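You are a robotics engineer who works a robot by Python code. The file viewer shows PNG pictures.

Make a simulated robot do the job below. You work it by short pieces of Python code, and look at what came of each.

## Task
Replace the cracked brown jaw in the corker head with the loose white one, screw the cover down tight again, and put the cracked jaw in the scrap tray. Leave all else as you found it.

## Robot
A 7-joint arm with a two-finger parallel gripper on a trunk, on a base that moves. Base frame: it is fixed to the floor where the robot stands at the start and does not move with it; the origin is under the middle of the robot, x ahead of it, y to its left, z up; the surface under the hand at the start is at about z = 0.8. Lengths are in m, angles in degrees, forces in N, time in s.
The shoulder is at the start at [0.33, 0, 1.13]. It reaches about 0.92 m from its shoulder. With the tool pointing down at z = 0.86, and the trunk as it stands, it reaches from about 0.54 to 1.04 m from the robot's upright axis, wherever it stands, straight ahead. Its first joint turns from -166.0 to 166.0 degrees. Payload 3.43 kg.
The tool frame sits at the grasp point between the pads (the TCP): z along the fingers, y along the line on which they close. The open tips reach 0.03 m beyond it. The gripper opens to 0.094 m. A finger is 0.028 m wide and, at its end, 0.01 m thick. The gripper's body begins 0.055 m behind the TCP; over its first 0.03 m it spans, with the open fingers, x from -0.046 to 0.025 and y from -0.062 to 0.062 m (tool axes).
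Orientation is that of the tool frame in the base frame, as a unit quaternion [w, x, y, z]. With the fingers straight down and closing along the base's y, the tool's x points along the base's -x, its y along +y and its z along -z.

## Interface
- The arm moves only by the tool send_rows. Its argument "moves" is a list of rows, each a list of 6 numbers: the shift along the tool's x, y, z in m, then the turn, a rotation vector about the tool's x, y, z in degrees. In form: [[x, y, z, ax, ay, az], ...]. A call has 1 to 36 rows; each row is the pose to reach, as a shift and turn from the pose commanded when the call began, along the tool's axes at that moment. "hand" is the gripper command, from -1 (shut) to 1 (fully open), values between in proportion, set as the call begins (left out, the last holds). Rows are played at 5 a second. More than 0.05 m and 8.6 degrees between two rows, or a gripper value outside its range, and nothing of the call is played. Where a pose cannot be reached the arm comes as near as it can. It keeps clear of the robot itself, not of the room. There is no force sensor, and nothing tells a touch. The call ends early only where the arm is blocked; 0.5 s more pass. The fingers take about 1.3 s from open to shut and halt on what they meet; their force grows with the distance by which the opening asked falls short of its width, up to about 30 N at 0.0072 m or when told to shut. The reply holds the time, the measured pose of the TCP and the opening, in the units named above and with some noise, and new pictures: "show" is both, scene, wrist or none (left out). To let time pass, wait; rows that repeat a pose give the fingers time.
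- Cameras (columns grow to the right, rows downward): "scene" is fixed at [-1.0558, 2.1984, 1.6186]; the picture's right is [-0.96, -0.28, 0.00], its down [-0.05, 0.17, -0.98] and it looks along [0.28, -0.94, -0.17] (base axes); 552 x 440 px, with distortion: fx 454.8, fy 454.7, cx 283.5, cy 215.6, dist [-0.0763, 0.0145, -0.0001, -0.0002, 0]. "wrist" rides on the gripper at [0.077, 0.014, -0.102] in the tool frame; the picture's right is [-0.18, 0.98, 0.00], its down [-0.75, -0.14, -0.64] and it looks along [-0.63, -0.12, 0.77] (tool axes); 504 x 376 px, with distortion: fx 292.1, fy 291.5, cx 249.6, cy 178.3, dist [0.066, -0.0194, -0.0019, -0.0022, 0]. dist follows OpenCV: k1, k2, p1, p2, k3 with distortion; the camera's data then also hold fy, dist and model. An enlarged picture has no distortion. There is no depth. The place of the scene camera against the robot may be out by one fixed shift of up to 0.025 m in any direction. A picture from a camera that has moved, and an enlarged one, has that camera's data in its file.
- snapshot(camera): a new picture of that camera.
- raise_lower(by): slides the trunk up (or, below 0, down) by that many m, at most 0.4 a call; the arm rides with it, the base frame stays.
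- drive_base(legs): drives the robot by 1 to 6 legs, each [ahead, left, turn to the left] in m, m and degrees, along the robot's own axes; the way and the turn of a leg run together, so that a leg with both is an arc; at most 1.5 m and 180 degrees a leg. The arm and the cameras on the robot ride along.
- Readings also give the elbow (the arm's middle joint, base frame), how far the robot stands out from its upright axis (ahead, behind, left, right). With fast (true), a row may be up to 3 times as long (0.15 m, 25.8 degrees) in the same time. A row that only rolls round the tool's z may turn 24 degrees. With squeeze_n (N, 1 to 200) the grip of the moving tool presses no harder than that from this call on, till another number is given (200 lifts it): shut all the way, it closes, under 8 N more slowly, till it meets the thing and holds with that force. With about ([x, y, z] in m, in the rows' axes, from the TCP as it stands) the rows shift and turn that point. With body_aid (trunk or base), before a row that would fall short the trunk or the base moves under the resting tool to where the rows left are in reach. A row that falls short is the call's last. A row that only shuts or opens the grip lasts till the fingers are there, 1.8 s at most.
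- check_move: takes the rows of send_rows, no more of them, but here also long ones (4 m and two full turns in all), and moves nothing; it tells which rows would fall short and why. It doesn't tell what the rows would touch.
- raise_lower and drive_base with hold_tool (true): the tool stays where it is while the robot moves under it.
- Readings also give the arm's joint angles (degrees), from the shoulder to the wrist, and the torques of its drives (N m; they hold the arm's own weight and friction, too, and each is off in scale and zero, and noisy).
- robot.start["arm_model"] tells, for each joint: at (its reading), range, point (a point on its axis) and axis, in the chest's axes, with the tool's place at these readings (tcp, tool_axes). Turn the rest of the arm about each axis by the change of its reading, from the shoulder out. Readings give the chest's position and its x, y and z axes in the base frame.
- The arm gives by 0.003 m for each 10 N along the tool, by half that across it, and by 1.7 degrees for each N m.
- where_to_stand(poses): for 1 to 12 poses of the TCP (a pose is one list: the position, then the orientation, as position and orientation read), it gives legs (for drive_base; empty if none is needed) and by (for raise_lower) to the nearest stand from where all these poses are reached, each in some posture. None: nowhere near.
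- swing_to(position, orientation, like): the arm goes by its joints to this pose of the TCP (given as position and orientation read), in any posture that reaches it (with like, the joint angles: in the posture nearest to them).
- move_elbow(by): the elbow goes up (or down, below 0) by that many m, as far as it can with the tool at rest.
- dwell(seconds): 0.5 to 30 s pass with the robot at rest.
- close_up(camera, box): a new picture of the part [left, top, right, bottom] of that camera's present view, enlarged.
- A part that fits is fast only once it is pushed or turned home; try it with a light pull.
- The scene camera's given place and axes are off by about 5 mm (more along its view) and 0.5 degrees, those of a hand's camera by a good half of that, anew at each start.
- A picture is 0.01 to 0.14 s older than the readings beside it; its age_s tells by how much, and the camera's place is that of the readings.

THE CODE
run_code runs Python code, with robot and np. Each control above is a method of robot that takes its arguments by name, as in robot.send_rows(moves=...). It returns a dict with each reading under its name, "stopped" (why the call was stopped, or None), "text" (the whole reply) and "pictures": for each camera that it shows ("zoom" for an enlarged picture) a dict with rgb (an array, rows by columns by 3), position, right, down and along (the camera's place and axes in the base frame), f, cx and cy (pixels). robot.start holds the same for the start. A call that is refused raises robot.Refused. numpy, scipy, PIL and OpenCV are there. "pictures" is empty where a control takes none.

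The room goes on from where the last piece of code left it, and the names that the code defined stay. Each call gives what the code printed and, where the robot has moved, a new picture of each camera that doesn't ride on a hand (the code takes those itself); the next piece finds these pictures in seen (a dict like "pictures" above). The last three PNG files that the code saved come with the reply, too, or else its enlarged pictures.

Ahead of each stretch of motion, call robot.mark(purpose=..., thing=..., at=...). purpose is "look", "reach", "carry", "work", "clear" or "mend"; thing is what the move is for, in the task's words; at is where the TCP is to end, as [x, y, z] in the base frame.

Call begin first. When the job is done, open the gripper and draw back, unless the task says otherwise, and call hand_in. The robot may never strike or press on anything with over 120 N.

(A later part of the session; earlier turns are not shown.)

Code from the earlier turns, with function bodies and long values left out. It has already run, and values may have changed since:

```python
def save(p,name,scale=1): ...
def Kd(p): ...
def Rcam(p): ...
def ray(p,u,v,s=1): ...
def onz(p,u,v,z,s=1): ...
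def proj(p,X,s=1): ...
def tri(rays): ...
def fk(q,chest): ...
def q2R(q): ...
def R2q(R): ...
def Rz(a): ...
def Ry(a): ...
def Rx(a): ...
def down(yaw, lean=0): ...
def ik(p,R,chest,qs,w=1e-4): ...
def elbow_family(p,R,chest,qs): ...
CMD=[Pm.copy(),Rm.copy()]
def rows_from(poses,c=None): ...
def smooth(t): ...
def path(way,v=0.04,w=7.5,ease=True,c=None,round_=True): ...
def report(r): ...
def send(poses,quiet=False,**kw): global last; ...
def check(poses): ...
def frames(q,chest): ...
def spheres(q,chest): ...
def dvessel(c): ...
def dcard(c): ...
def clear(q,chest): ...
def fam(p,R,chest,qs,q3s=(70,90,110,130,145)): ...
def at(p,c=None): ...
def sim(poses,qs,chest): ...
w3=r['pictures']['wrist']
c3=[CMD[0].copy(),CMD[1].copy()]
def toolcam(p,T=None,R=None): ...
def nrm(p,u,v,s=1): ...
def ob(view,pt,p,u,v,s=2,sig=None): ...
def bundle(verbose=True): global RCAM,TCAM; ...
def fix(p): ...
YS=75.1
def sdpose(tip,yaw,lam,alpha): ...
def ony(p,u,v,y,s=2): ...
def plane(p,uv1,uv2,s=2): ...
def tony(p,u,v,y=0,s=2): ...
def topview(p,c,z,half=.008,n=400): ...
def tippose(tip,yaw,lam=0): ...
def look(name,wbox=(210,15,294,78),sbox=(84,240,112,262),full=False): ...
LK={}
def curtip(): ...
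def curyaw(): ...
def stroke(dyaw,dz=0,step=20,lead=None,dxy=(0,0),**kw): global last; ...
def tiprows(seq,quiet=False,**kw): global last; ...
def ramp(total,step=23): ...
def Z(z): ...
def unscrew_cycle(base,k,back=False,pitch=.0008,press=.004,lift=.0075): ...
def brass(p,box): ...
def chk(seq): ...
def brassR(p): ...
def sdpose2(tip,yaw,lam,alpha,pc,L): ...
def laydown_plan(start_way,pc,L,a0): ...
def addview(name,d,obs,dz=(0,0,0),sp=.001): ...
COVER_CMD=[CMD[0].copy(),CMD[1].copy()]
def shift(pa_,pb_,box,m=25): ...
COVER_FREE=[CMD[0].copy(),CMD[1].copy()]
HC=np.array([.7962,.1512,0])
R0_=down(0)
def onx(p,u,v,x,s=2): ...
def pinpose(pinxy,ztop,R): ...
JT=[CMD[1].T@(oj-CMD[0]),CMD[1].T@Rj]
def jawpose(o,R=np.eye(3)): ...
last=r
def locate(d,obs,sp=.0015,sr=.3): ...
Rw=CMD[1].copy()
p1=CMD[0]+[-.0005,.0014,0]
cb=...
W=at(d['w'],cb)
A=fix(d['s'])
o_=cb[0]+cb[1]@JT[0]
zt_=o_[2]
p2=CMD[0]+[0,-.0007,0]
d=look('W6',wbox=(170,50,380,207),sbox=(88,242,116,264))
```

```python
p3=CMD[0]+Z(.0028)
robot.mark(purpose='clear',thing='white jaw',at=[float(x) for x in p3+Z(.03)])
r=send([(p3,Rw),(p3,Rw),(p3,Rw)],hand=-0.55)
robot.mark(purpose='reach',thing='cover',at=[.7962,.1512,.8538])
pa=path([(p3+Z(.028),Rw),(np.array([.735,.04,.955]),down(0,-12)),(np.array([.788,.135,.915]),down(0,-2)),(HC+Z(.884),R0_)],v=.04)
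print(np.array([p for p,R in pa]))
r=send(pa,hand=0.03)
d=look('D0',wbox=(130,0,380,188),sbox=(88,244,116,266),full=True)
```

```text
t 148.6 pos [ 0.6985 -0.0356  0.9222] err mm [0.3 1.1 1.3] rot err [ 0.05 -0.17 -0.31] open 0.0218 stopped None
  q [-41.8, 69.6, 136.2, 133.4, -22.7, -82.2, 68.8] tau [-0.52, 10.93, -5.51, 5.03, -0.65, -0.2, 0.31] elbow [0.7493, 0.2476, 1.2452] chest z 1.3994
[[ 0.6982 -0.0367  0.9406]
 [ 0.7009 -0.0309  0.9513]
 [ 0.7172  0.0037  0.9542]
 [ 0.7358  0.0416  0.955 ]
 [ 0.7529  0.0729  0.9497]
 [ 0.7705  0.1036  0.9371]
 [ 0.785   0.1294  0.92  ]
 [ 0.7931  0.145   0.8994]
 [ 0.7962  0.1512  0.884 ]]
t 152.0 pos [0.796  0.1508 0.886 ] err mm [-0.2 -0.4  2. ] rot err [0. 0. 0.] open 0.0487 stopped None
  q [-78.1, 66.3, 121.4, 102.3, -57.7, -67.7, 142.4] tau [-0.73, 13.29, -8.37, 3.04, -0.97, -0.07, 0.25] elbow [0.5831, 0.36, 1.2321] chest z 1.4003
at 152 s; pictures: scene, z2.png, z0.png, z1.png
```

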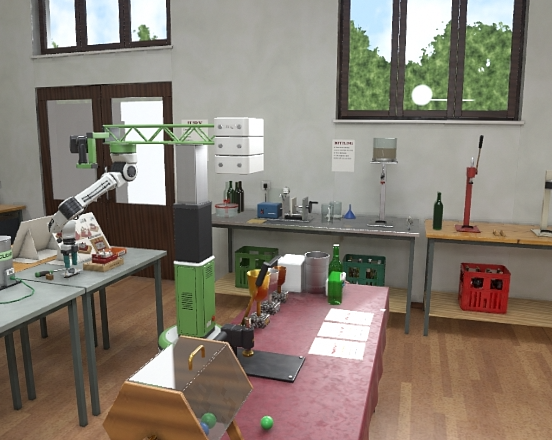

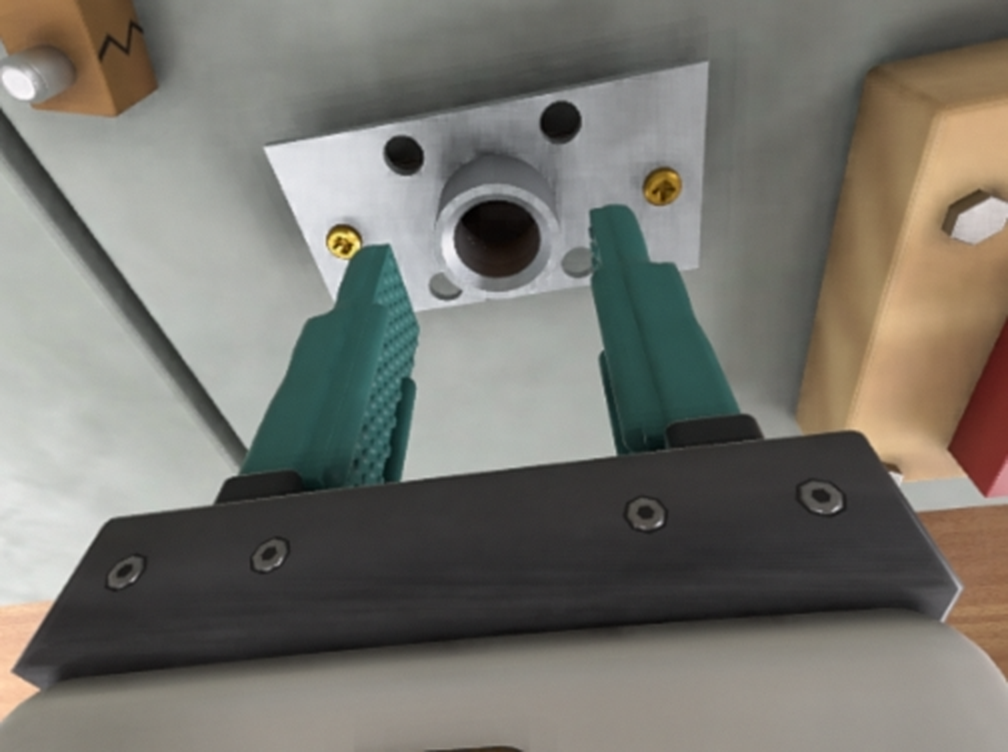

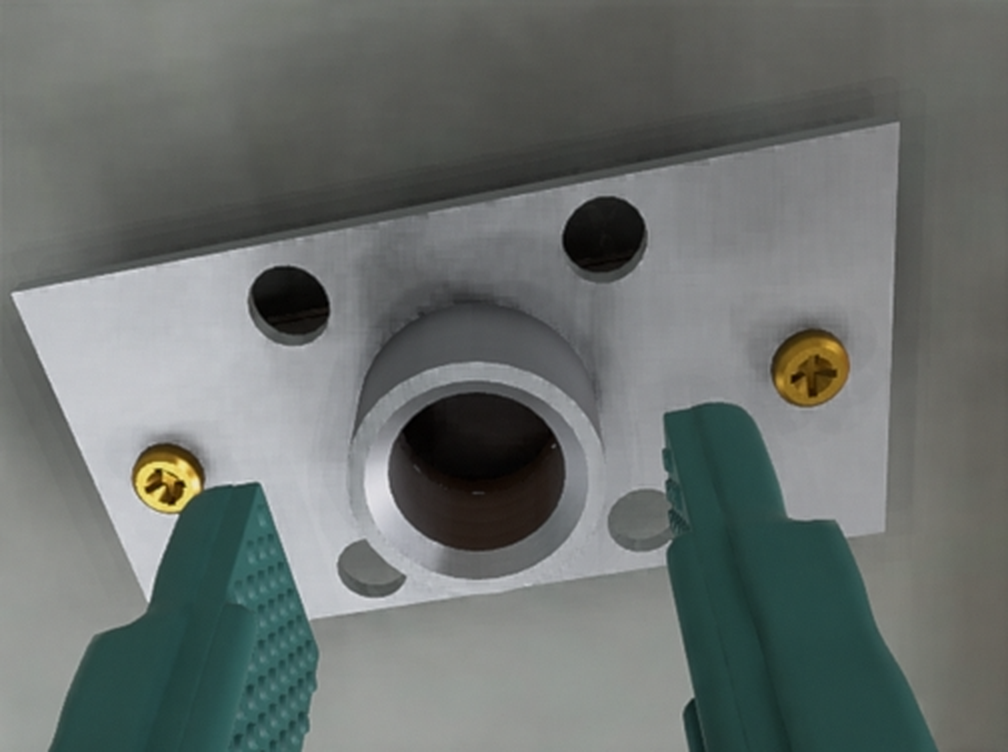

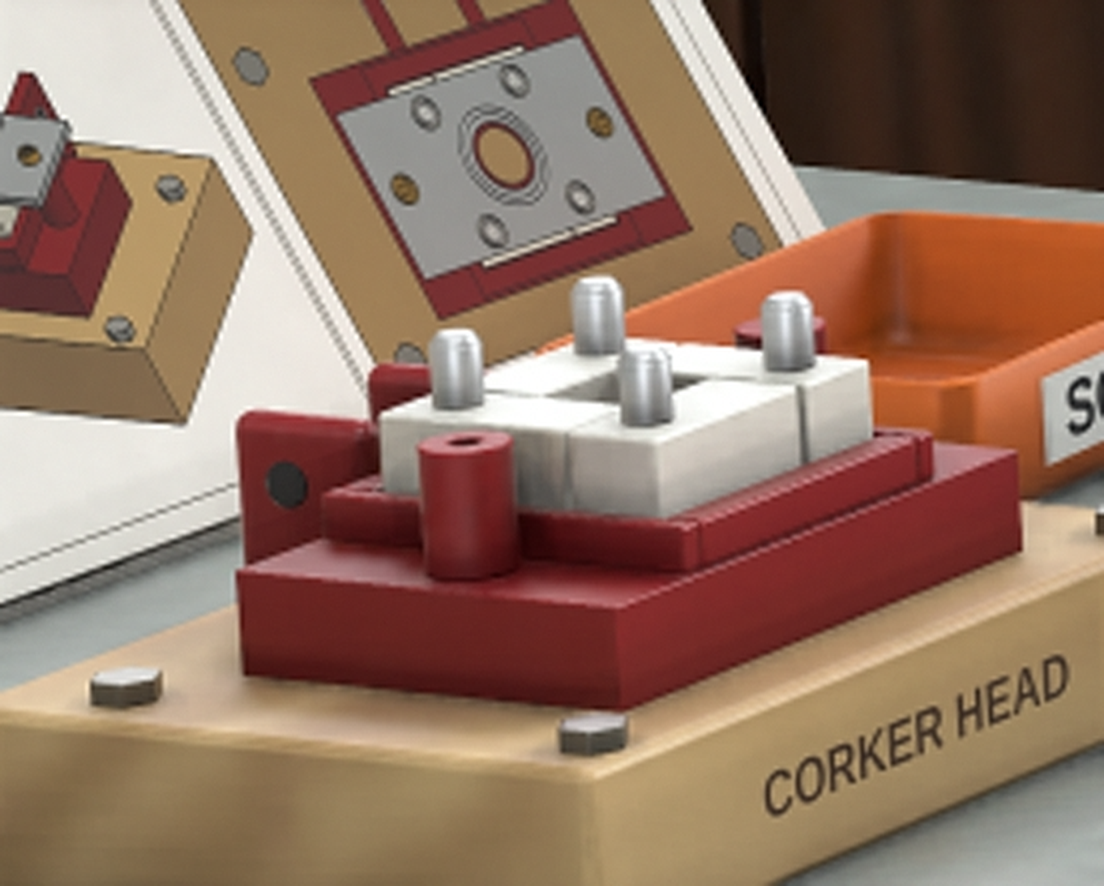

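```python
T=toolcam(d['w']); T0_=toolcam(LK['C0']['w'])
def coverpose(T,uvs):
    # plate corners BL, BR, FR (top face): solve z from known length
    for zz in np.arange(.03,.09,.0001):
        P_=[onz(T,u,v,zz,2) for u,v in uvs]
        if np.linalg.norm(P_[0]-P_[2])>=np.hypot(.1214,.0614): break
    return (P_[0]+P_[2])/2, np.degrees(np.arctan2((P_[1]-P_[0])[0],(P_[1]-P_[0])[1]))
cA=coverpose(T0_,((17,302),(906,138),(889,546))); cB=coverpose(T,((12,293),(899,123),(885,531))); print(cA,cB)
dl=cB[0]-cA[0]; print(dl)
pc2=CMD[0]+CMD[1]@np.array([dl[0]-.0003,dl[1]-.0003,dl[2]+.0295]); print(pc2)
r=send(path([(pc2+Z(.012),R0_),(pc2,R0_)],v=.012))
r=send([(pc2,R0_)],hand=-1)
d=look('D1',wbox=(130,60,380,248),sbox=(52,255,94,289))
```

```text
(array([-0.0009,  0.0002,  0.0626]), np.float64(-0.43922320966513895)) (array([ 0.0005, -0.0004,  0.0641]), np.float64(-0.12727103070659856))
[ 0.0014 -0.0006  0.0015]
[0.7973 0.1521 0.853 ]
t 152.9 pos [0.7974 0.1509 0.8544] err mm [ 0.1 -1.2  1.4] rot err [0.11 0.   0.11] open 0.0487 stopped None
  q [-77.2, 63.6, 123.0, 97.4, -56.1, -64.8, 143.9] tau [-0.25, 12.42, -7.71, 2.52, -0.81, 0.13, 0.37] elbow [0.5843, 0.3475, 1.22] chest z 1.4002
t 153.9 pos [0.7975 0.1511 0.854 ] err mm [ 0.2 -1.   1. ] rot err [0. 0. 0.] open 0.0355 stopped None
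  q [-77.2, 63.6, 123.0, 97.3, -56.1, -64.7, 144.1] tau [-0.66, 13.29, -8.38, 3.18, -1.18, 0.12, 0.36] elbow [0.5837, 0.347, 1.2169] chest z 1.4002
at 154 s; pictures: scene, z0.png, z1.png
```

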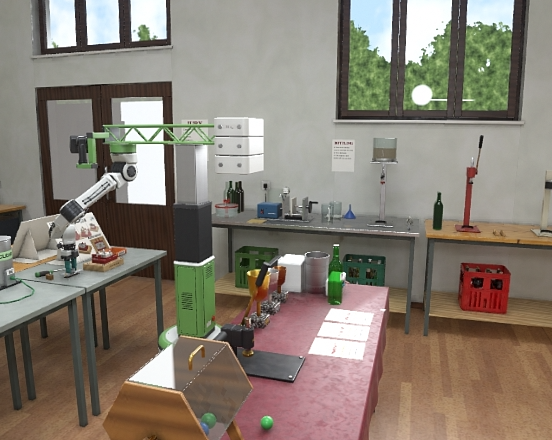

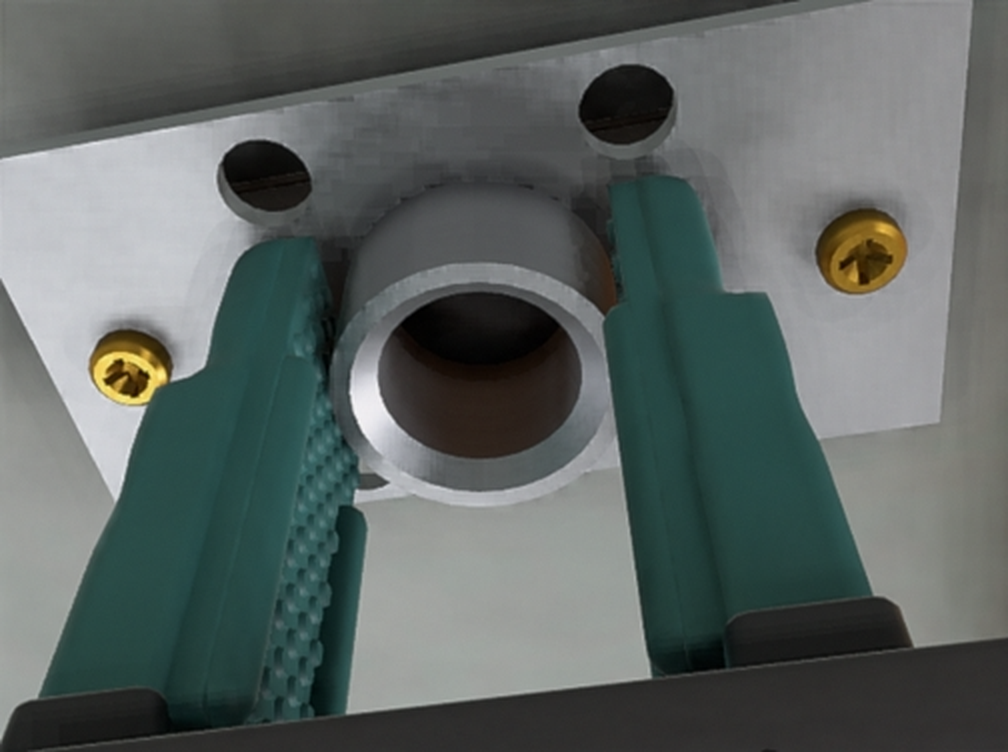

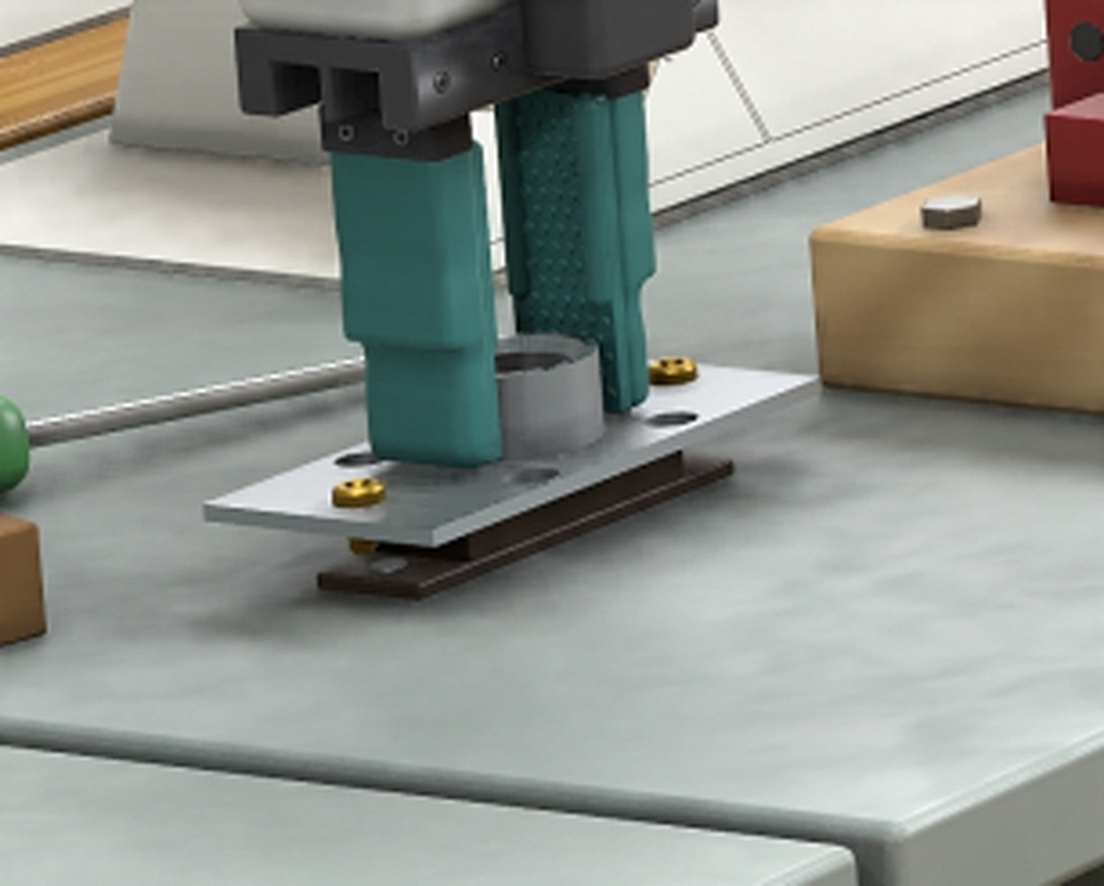

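```python
ph=COVER_FREE[0]+[.0003,0,.006]
robot.mark(purpose='carry',thing='cover',at=[float(x) for x in COVER_CMD[0]])
pa=path([(pc2+Z(.03),R0_),(np.array([.785,.125,.925]),R0_),(np.array([.745,.02,.967]),R0_),(ph+Z(.02),R0_),(ph,R0_)],v=.03)
print(np.array([p for p,R in pa]))
r=send(pa)
d=look('D2',wbox=(130,60,380,248),sbox=(88,240,120,265),full=True)
```

```text
[[ 0.7973  0.1521  0.8653]
 [ 0.7972  0.1518  0.8866]
 [ 0.7916  0.1398  0.9101]
 [ 0.7837  0.122   0.9274]
 [ 0.7754  0.1025  0.9406]
 [ 0.7661  0.0797  0.9525]
 [ 0.7567  0.0552  0.9615]
 [ 0.7481  0.0303  0.9665]
 [ 0.7406  0.0036  0.9668]
 [ 0.7329 -0.0295  0.9655]
 [ 0.7274 -0.0545  0.9627]
 [ 0.7265 -0.0588  0.9549]
 [ 0.7265 -0.0588  0.9405]]
t 157.0 pos [ 0.7289 -0.0583  0.9406] err mm [2.4 0.5 0.1] rot err [0. 0. 0.] open 0.0355 stopped None
  q [-57.0, 54.9, 116.4, 121.9, -47.1, -89.8, 106.4] tau [0.25, 9.86, -7.75, 5.47, -1.32, -0.03, 0.38] elbow [0.6674, 0.2693, 1.1723] chest z 1.3991
at 157 s; pictures: scene, z2.png, z0.png, z1.png
```

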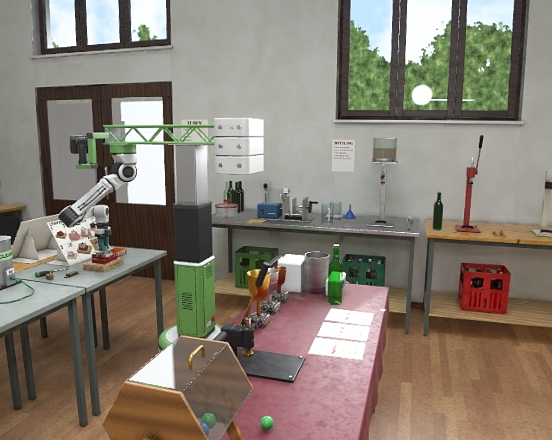

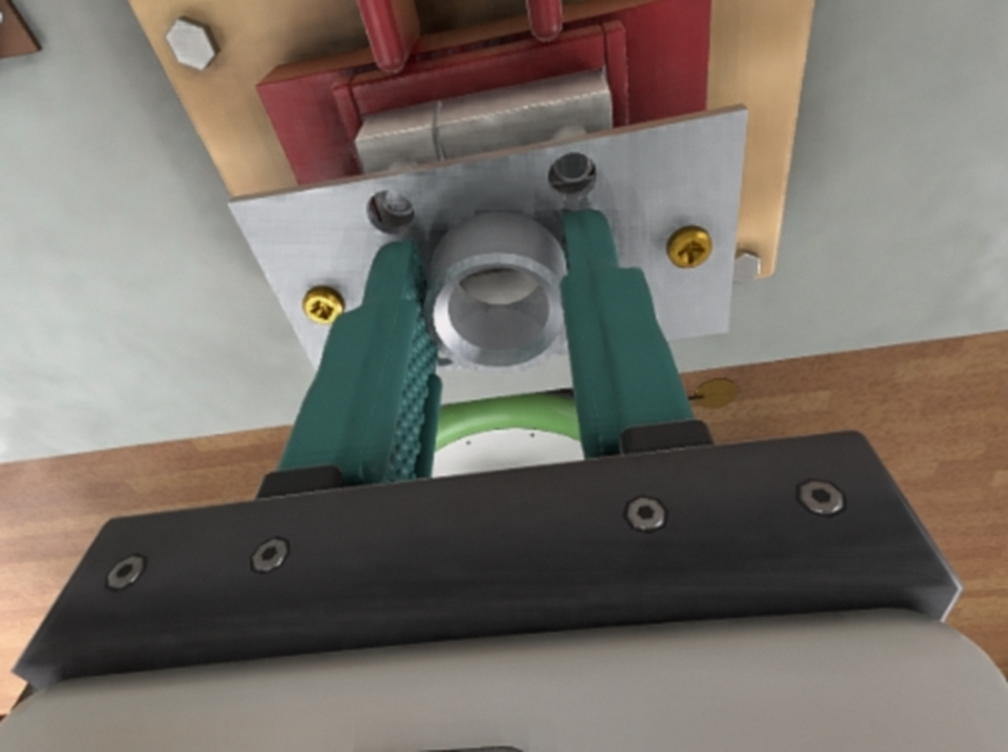

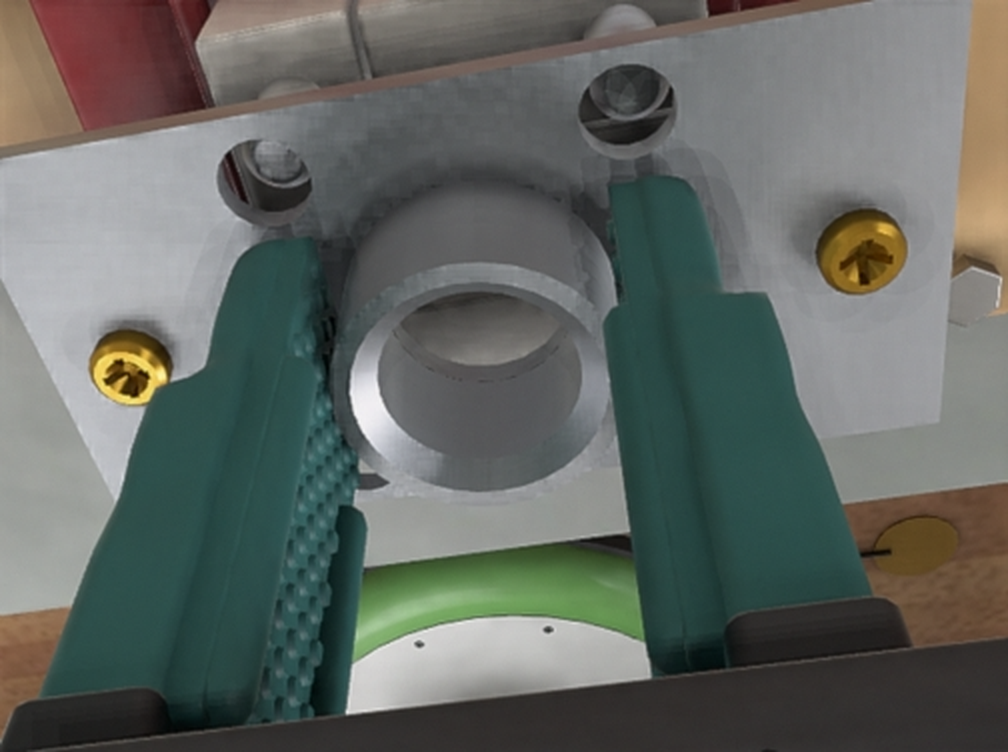

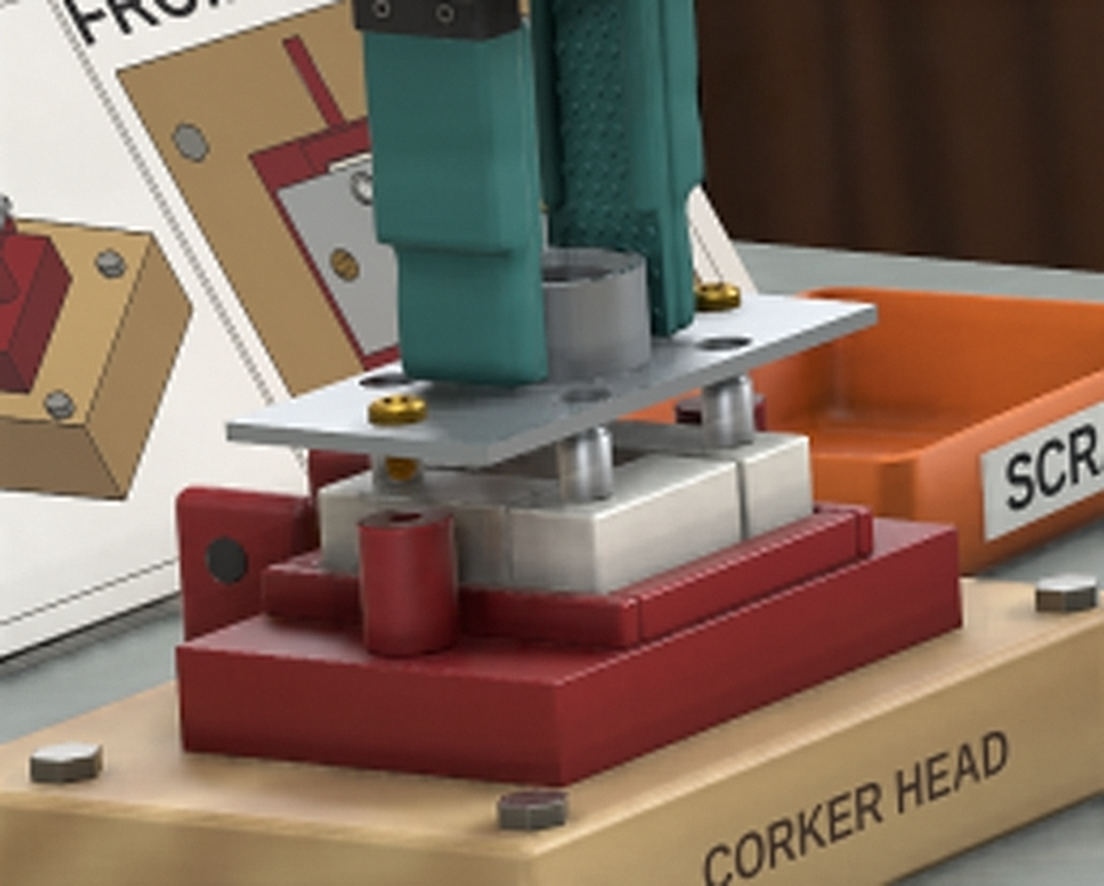

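```python
p4=CMD[0]+[-.0002,-.0001,0]
r=send([(p4+Z(-z),R0_) for z in (.002,.0045,.007,.009,.0105)])
d=look('D3',wbox=(130,60,380,248),sbox=(88,240,120,265))
```

```text
t 158.3 pos [ 0.727  -0.0587  0.9301] err mm [0.7 0.2 0.1] rot err [0.11 0.   0.11] open 0.0355 stopped None
  q [-57.0, 54.4, 117.4, 120.6, -46.2, -88.6, 106.7] tau [-0.07, 8.98, -7.59, 4.98, -1.36, 0.07, 0.38] elbow [0.6689, 0.2671, 1.1691] chest z 1.3991
at 158 s; pictures: scene, z0.png, z1.png
```

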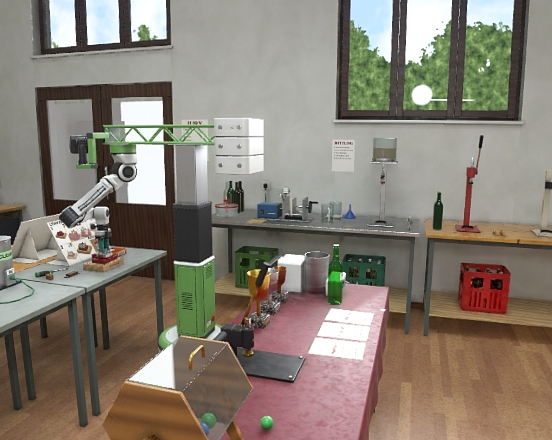

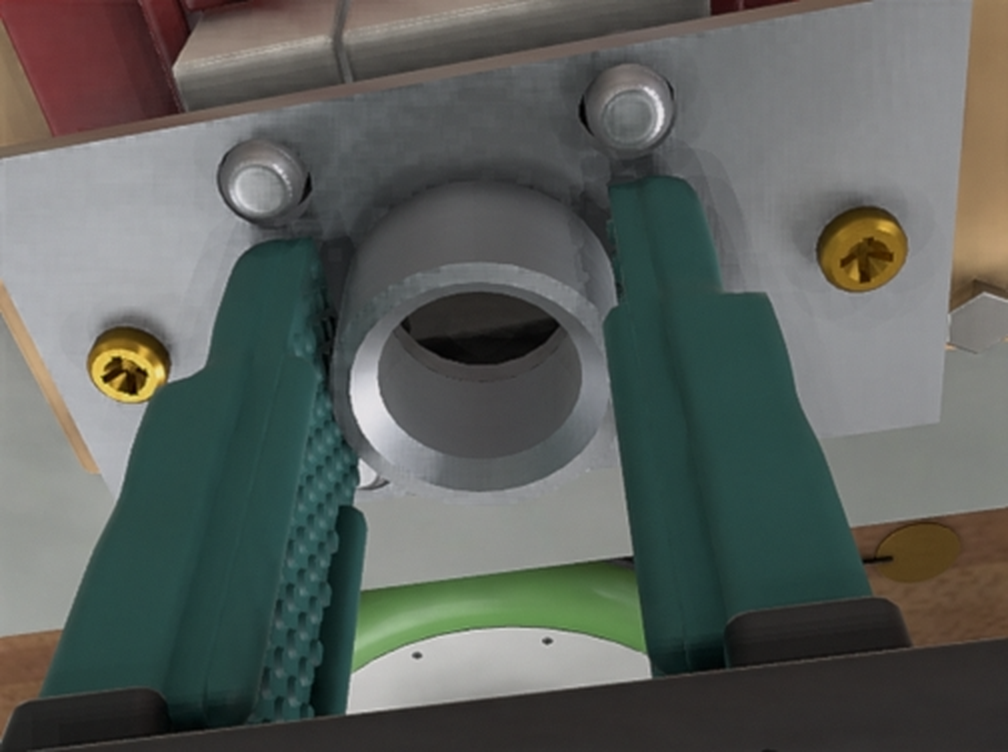

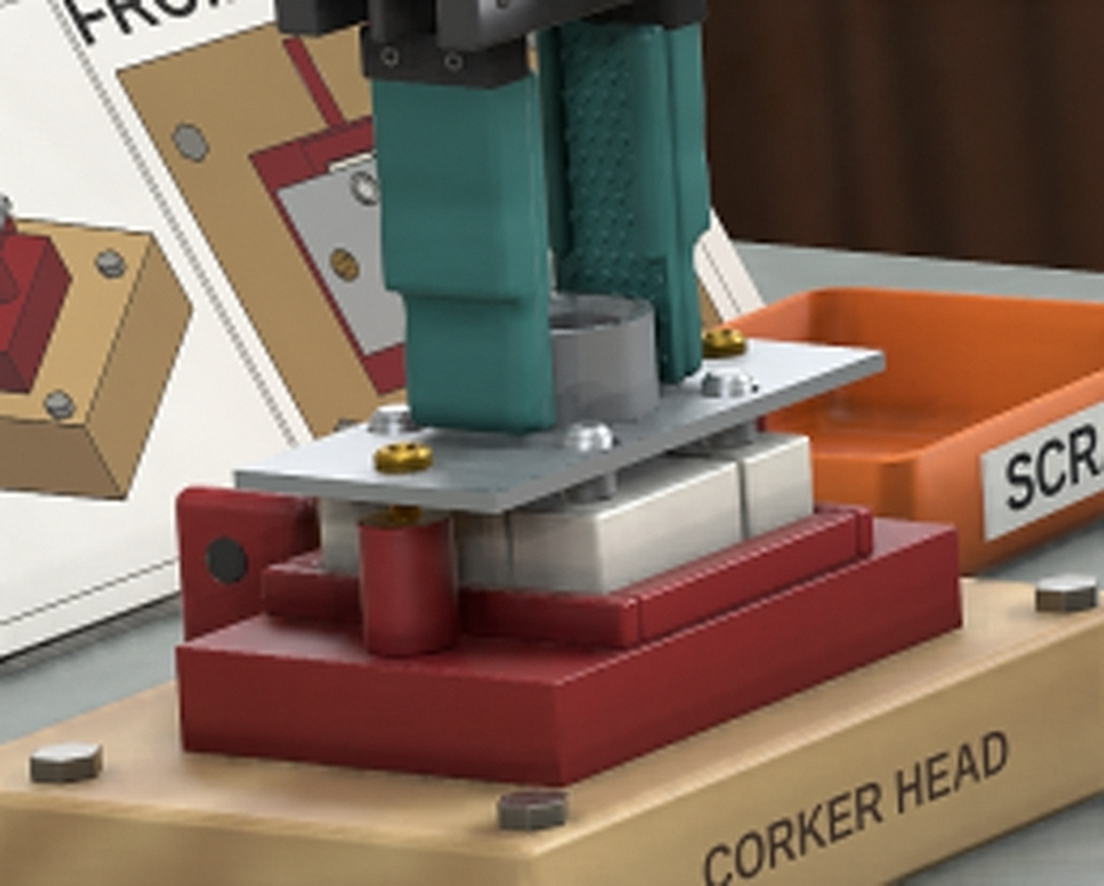

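```python
p5=CMD[0]+[.0002,0,0]
robot.mark(purpose='work',thing='cover',at=[float(x) for x in p5+Z(-.006)])
r=send([(p5+Z(-z),R0_) for z in (.002,.0042,.0062,.0078)])
d=look('D4',wbox=(130,60,380,248),sbox=(88,240,120,265))
print('plate',shift(LK['C1']['s'],d['s'],(820,370,890,410)),'plateL',shift(LK['C1']['s'],d['s'],(225,490,300,520)),'screwL',shift(LK['C1']['s'],d['s'],(372,452,435,485)),'screwR',shift(LK['C1']['s'],d['s'],(705,338,748,362)))
```

```text
t 159.2 pos [ 0.7272 -0.0593  0.9238] err mm [ 0.7 -0.4  1.6] rot err [0. 0. 0.] open 0.0355 stopped None
  q [-57.0, 54.2, 118.0, 119.8, -45.7, -87.8, 106.9] tau [0.45, 9.23, -6.72, 4.55, -1.03, 0.12, 0.27] elbow [0.6688, 0.2664, 1.1681] chest z 1.3992
plate (4.8, -3.0, 0.98) plateL (2.4, -2.1, 0.95) screwL (-1.4, -0.6, 0.94) screwR (2.2, -0.1, 0.98)
at 159 s; pictures: scene, z0.png, z1.png
```

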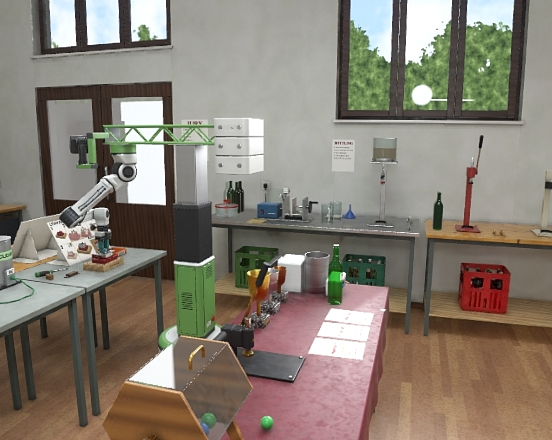

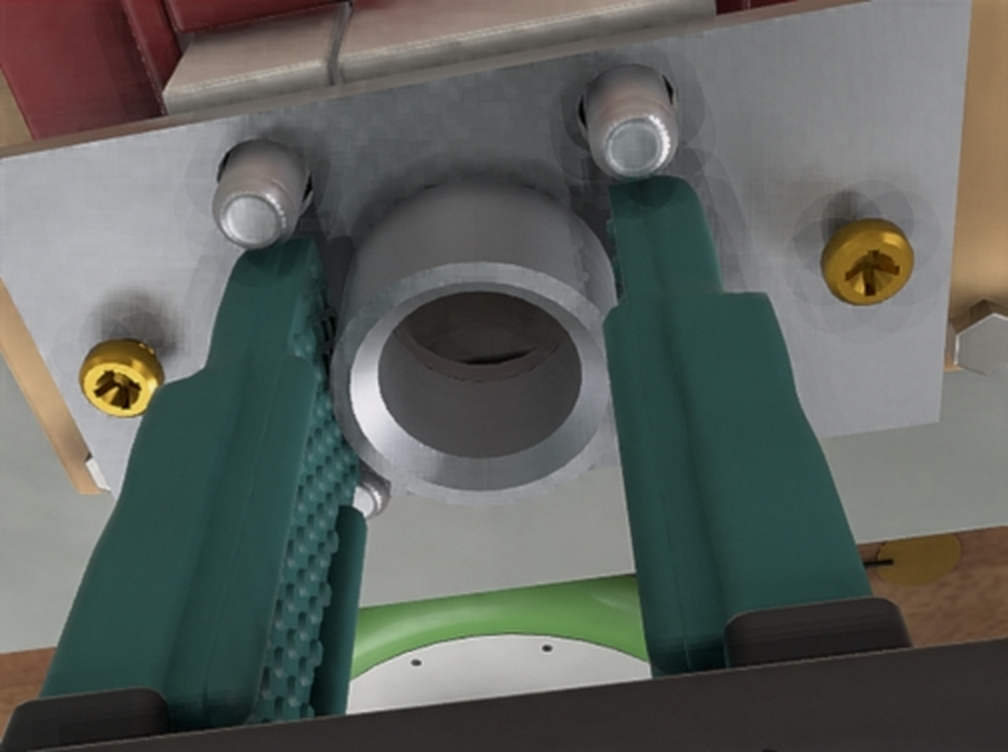

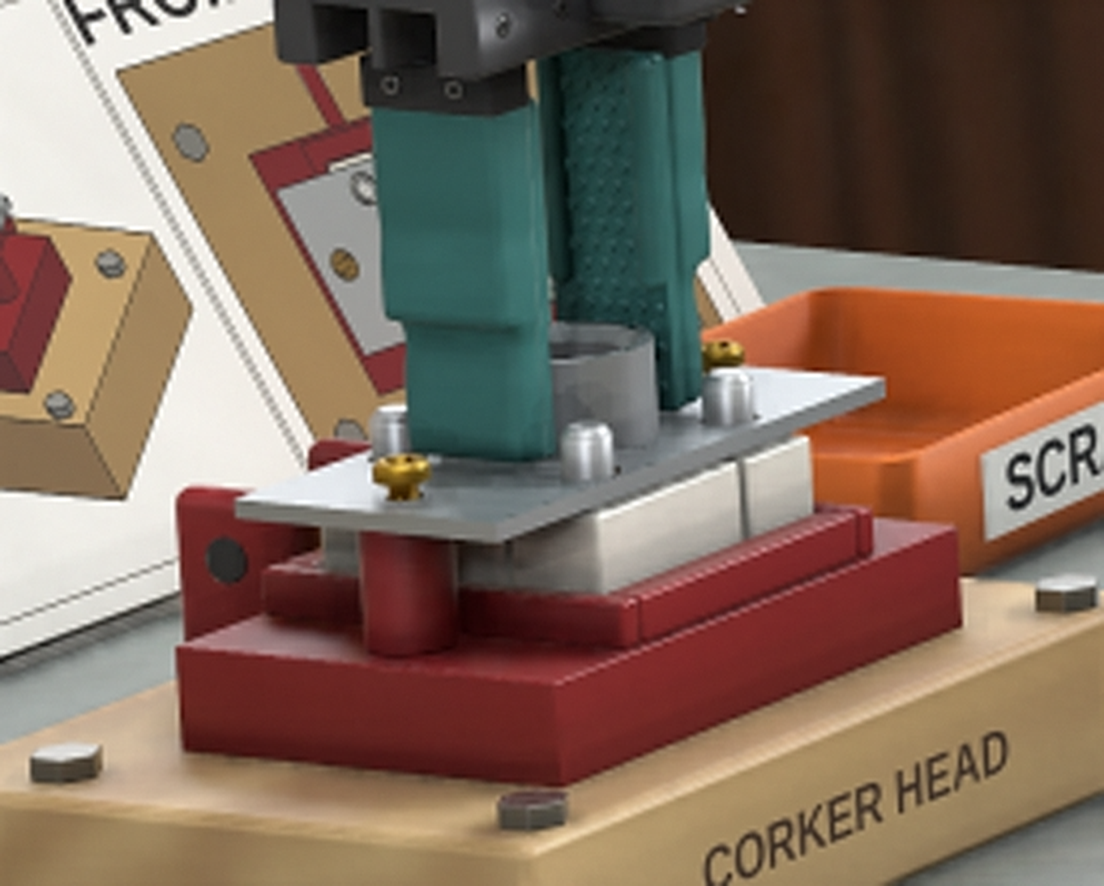

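```python
p6=CMD[0]+[.0004,.0001,-.0025]
r=send([(p6+Z(.0012),R0_),(p6,R0_)])
d=look('D5',wbox=(130,60,380,248),sbox=(88,240,120,265))
for k in ('C1','D4'): print(k,'plate',shift(LK[k]['s'],d['s'],(820,370,890,410)),'plateL',shift(LK[k]['s'],d['s'],(225,490,300,520)),'screwL',shift(LK[k]['s'],d['s'],(372,452,435,485)),'screwR',shift(LK[k]['s'],d['s'],(705,338,748,362)))
zz=robot.close_up(camera='scene',box=[84,240,112,262])['pictures']['zoom']
print('vs tight',shift(LK['L0']['s'],zz,(410,535,470,565)),shift(LK['L0']['s'],zz,(1010,415,1075,450)),shift(LK['L0']['s'],zz,(660,560,720,592)))
```

```text
t 159.8 pos [ 0.7272 -0.0594  0.9238] err mm [ 0.3 -0.6  4.1] rot err [0. 0. 0.] open 0.0355 stopped None
  q [-56.9, 54.2, 118.0, 119.8, -45.7, -87.7, 106.9] tau [0.33, 8.5, -4.51, 2.54, -0.5, 0.34, 0.34] elbow [0.6688, 0.2664, 1.1681] chest z 1.3994
C1 plate (4.9, -0.4, 0.99) plateL (5.0, -0.3, 0.99) screwL (-1.3, -0.3, 0.96) screwR (2.2, -0.1, 0.98)
D4 plate (1.3, 2.4, 0.98) plateL (2.0, 1.9, 0.97) screwL (0.0, 0.2, 0.97) screwR (-0.0, 0.0, 1.0)
vs tight (2.2, 0.0, 1.0) (2.6, 0.1, 1.0) (3.7, 0.0, 0.82)
at 160 s; pictures: scene, z0.png, z1.png
```

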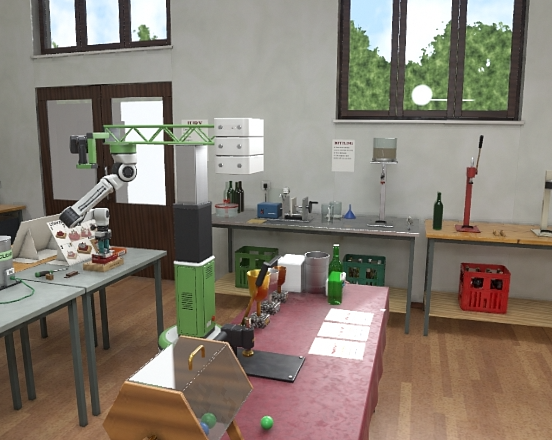

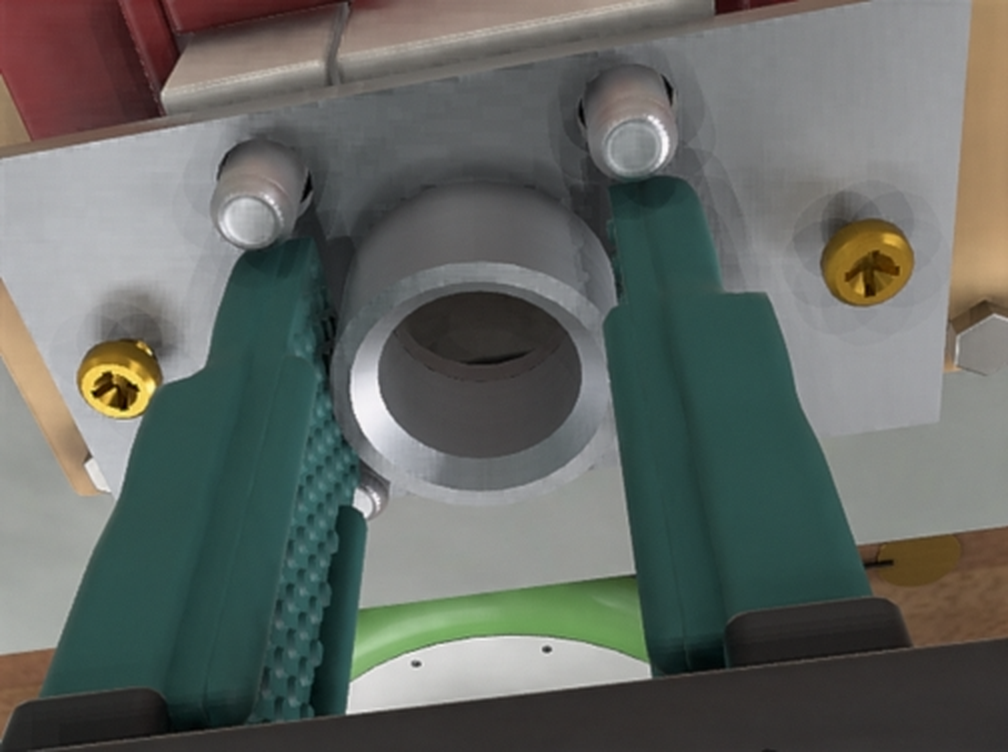

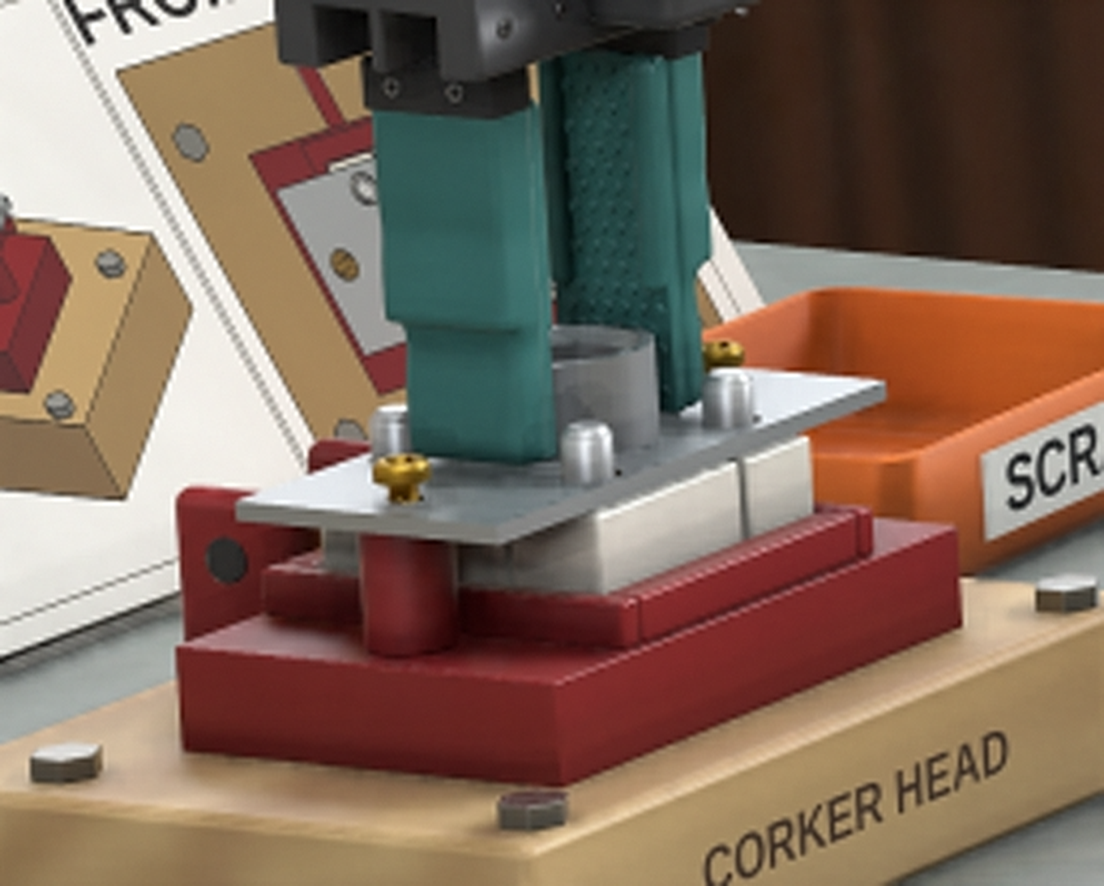

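```python
p7=CMD[0]+Z(.0035)
robot.mark(purpose='clear',thing='cover',at=[float(x) for x in p7+Z(.03)])
r=send([(p7,R0_),(p7,R0_),(p7,R0_)],hand=0.08)
RG=down(YS); pg=np.array([.9448,.2175,.8335])
robot.mark(purpose='reach',thing='screwdriver',at=[float(x) for x in pg])
pa=path([(p7+Z(.033),R0_),(np.array([.82,.06,.965]),down(32)),(np.array([.925,.195,.935]),down(70)),(pg+Z(.06),RG)],v=.042)
o=sim(pa+[(pg,RG)],np.array(last['joint angles']),np.array(last['chest position'])); print([x[0][0] for x in o][-6:])
fam(pg,RG,np.array(last['chest position']),o[-1][2],(70,90,110))
r=send(pa)
print(clear(np.array(r['joint angles']),np.array(r['chest position'])))
d=look('G0',wbox=(150,0,350,250),sbox=(84,240,112,262),full=True)
```

```text
t 160.5 pos [ 0.7273 -0.0595  0.9233] err mm [ 0.4 -0.7  0.1] rot err [0. 0. 0.] open 0.0509 stopped None
  q [-56.9, 54.2, 118.1, 119.8, -45.7, -87.7, 106.9] tau [-0.24, 9.86, -7.44, 4.92, -1.08, -0.09, 0.26] elbow [0.6688, 0.2664, 1.1681] chest z 1.399
min vessel (0.036, 'cam') min card (0.146, 'body') err 0.001 end q [-63.  50.  91.  62. -54. -72. 100.]
[(0.131, 'cam'), (0.096, 'cam'), (0.067, 'cam'), (0.046, 'cam'), (0.036, 'cam'), (0.036, 'cam')]
    [-63.  38.  70.  65. -36. -82. 109.] 0.0 [0.62 0.24 1.12] ((0.036, 'cam'), (0.15, 'body'))
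    [-63.  50.  90.  62. -53. -72. 100.] 0.0 [0.64 0.28 1.16] ((0.036, 'cam'), (0.15, 'body'))
    [-59.  62. 110.  60. -72. -60.  94.] 0.0 [0.68 0.3  1.21] ((0.036, 'cam'), (0.15, 'body'))
t 163.7 pos [0.9452 0.2184 0.8949] err mm [0.4 0.9 1.4] rot err [-0.11 -0.23 -0.05] open 0.0509 stopped None
  q [-67.1, 53.7, 90.0, 72.6, -55.0, -79.6, 96.0] tau [-0.36, 15.66, -7.93, 3.84, -0.9, 0.08, 0.29] elbow [0.6336, 0.3019, 1.1811] chest z 1.3986
((0.035, 'cam'), (0.162, 'body'))
at 164 s; pictures: scene, z2.png, z0.png, z1.png
```

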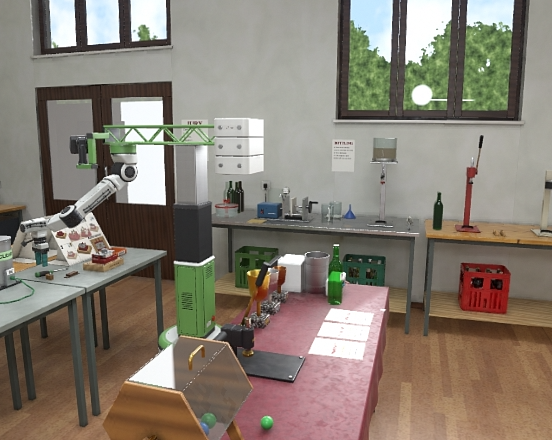

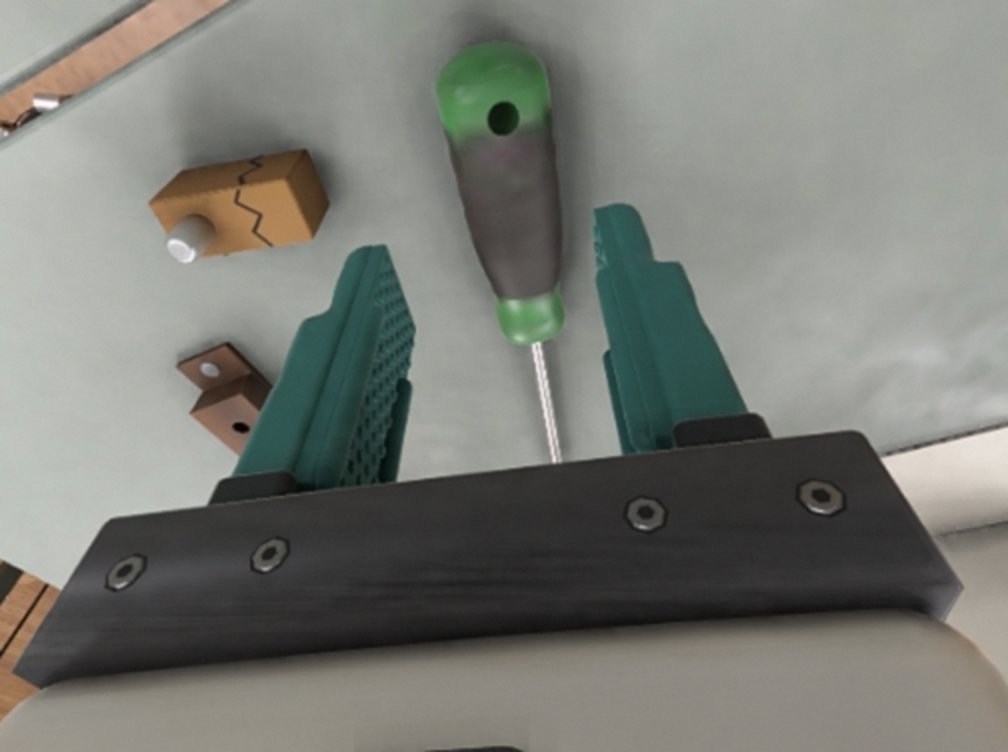

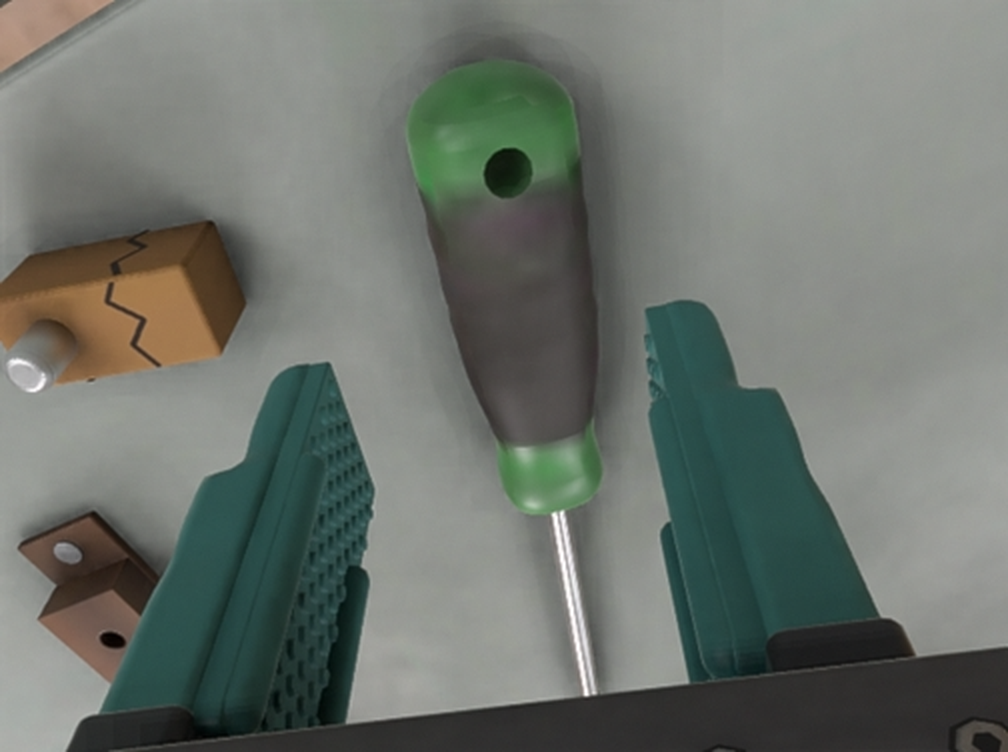

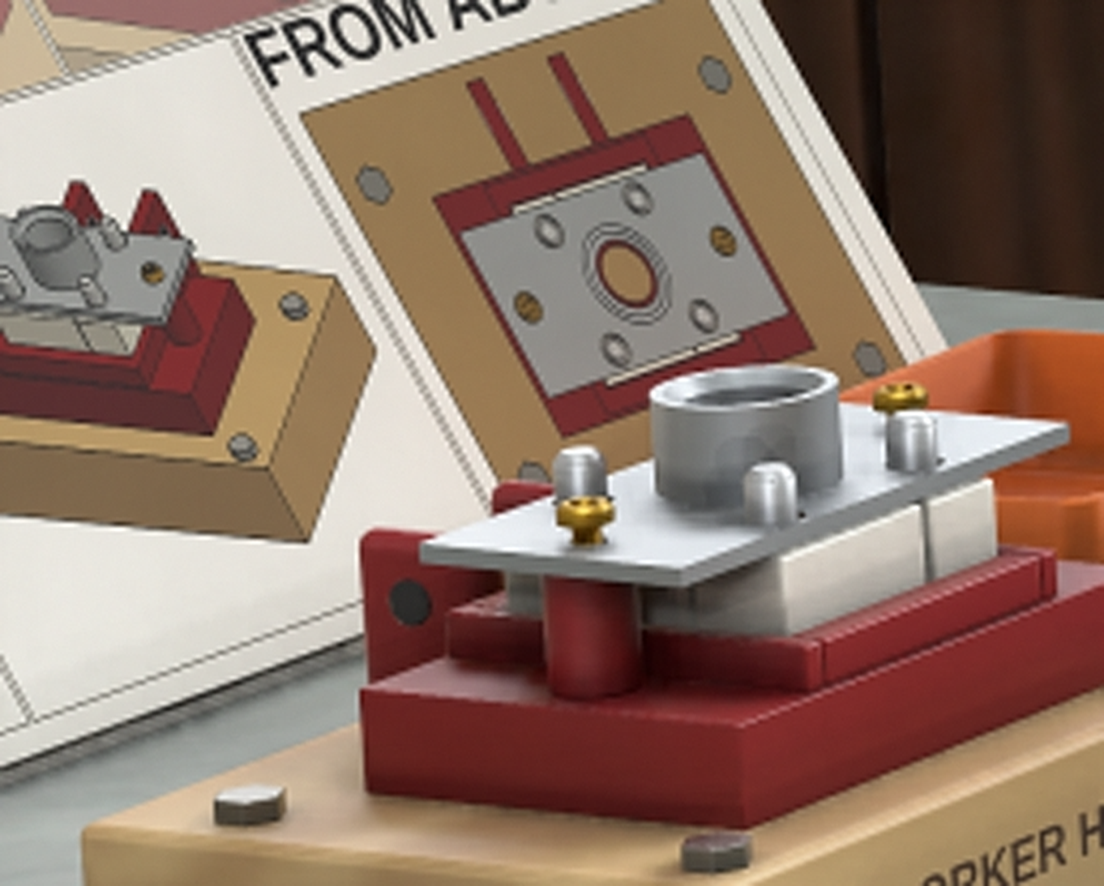

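```python
W=at(d['w'],[d['c'][0]+Z(.0008),d['c'][1]]); W3=at(w3,[c3[0]+Z(.0005),c3[1]])
h1,r1=onz(W3,480,99,.8303,2),onz(W3,519,319,.812,2); t1=onz(W3,546,454,.8038,2)
h2,r2,s2=onz(W,508,172,.8303,2),onz(W,557,512,.812,2),onz(W,590,694,.806,2)
print(h1,r1,t1,np.degrees(np.arctan2(*(h1-t1)[1::-1]))); print(h2,r2,s2,np.degrees(np.arctan2(*(h2-s2)[1::-1])),np.degrees(np.arctan2(*(r2-s2)[1::-1])))
print('first grasp rel hole',np.array([0.9451,0.2204,0])-h1)
```

```text
[0.9531 0.2498 0.8303] [0.9278 0.1605 0.812 ] [0.9041 0.0673 0.8038] 74.98371253481064
[0.958  0.2424 0.8303] [0.9301 0.1532 0.812 ] [0.9083 0.0749 0.806 ] 73.49460562522702 74.48626316786098
first grasp rel hole [-0.008  -0.0294 -0.8303]
at 164 s; pictures: none, as the robot has not moved
```

```python
Y2=74.0; RG=down(Y2); pg=np.array([.9482,.2134,.8343])
r=send(path([(pg+Z(.028),RG),(pg,RG)],v=.025))
r=send([(pg,RG)],hand=-1,squeeze_n=10)
d=look('G1',wbox=(150,0,350,250),sbox=(20,245,80,293),full=True)
```

```text
t 164.7 pos [0.9486 0.2143 0.8343] err mm [0.4 0.9 0. ] rot err [-0.16  0.02  0.06] open 0.0509 stopped None
  q [-62.7, 49.7, 89.2, 61.8, -53.1, -72.7, 101.2] tau [-1.04, 15.83, -7.6, 3.79, -0.89, 0.05, 0.24] elbow [0.6444, 0.2756, 1.1601] chest z 1.3986
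t 166.4 pos [0.9477 0.213  0.8338] err mm [-0.5 -0.4 -0.5] rot err [-0.16  0.02 -0.01] open 0.0333 stopped None
  q [-62.7, 49.7, 89.3, 61.9, -53.1, -72.8, 101.2] tau [0.1, 16.46, -7.84, 3.3, -0.82, 0.09, 0.26] elbow [0.6428, 0.271, 1.16] chest z 1.3986
at 166 s; pictures: scene, z2.png, z0.png, z1.png
```

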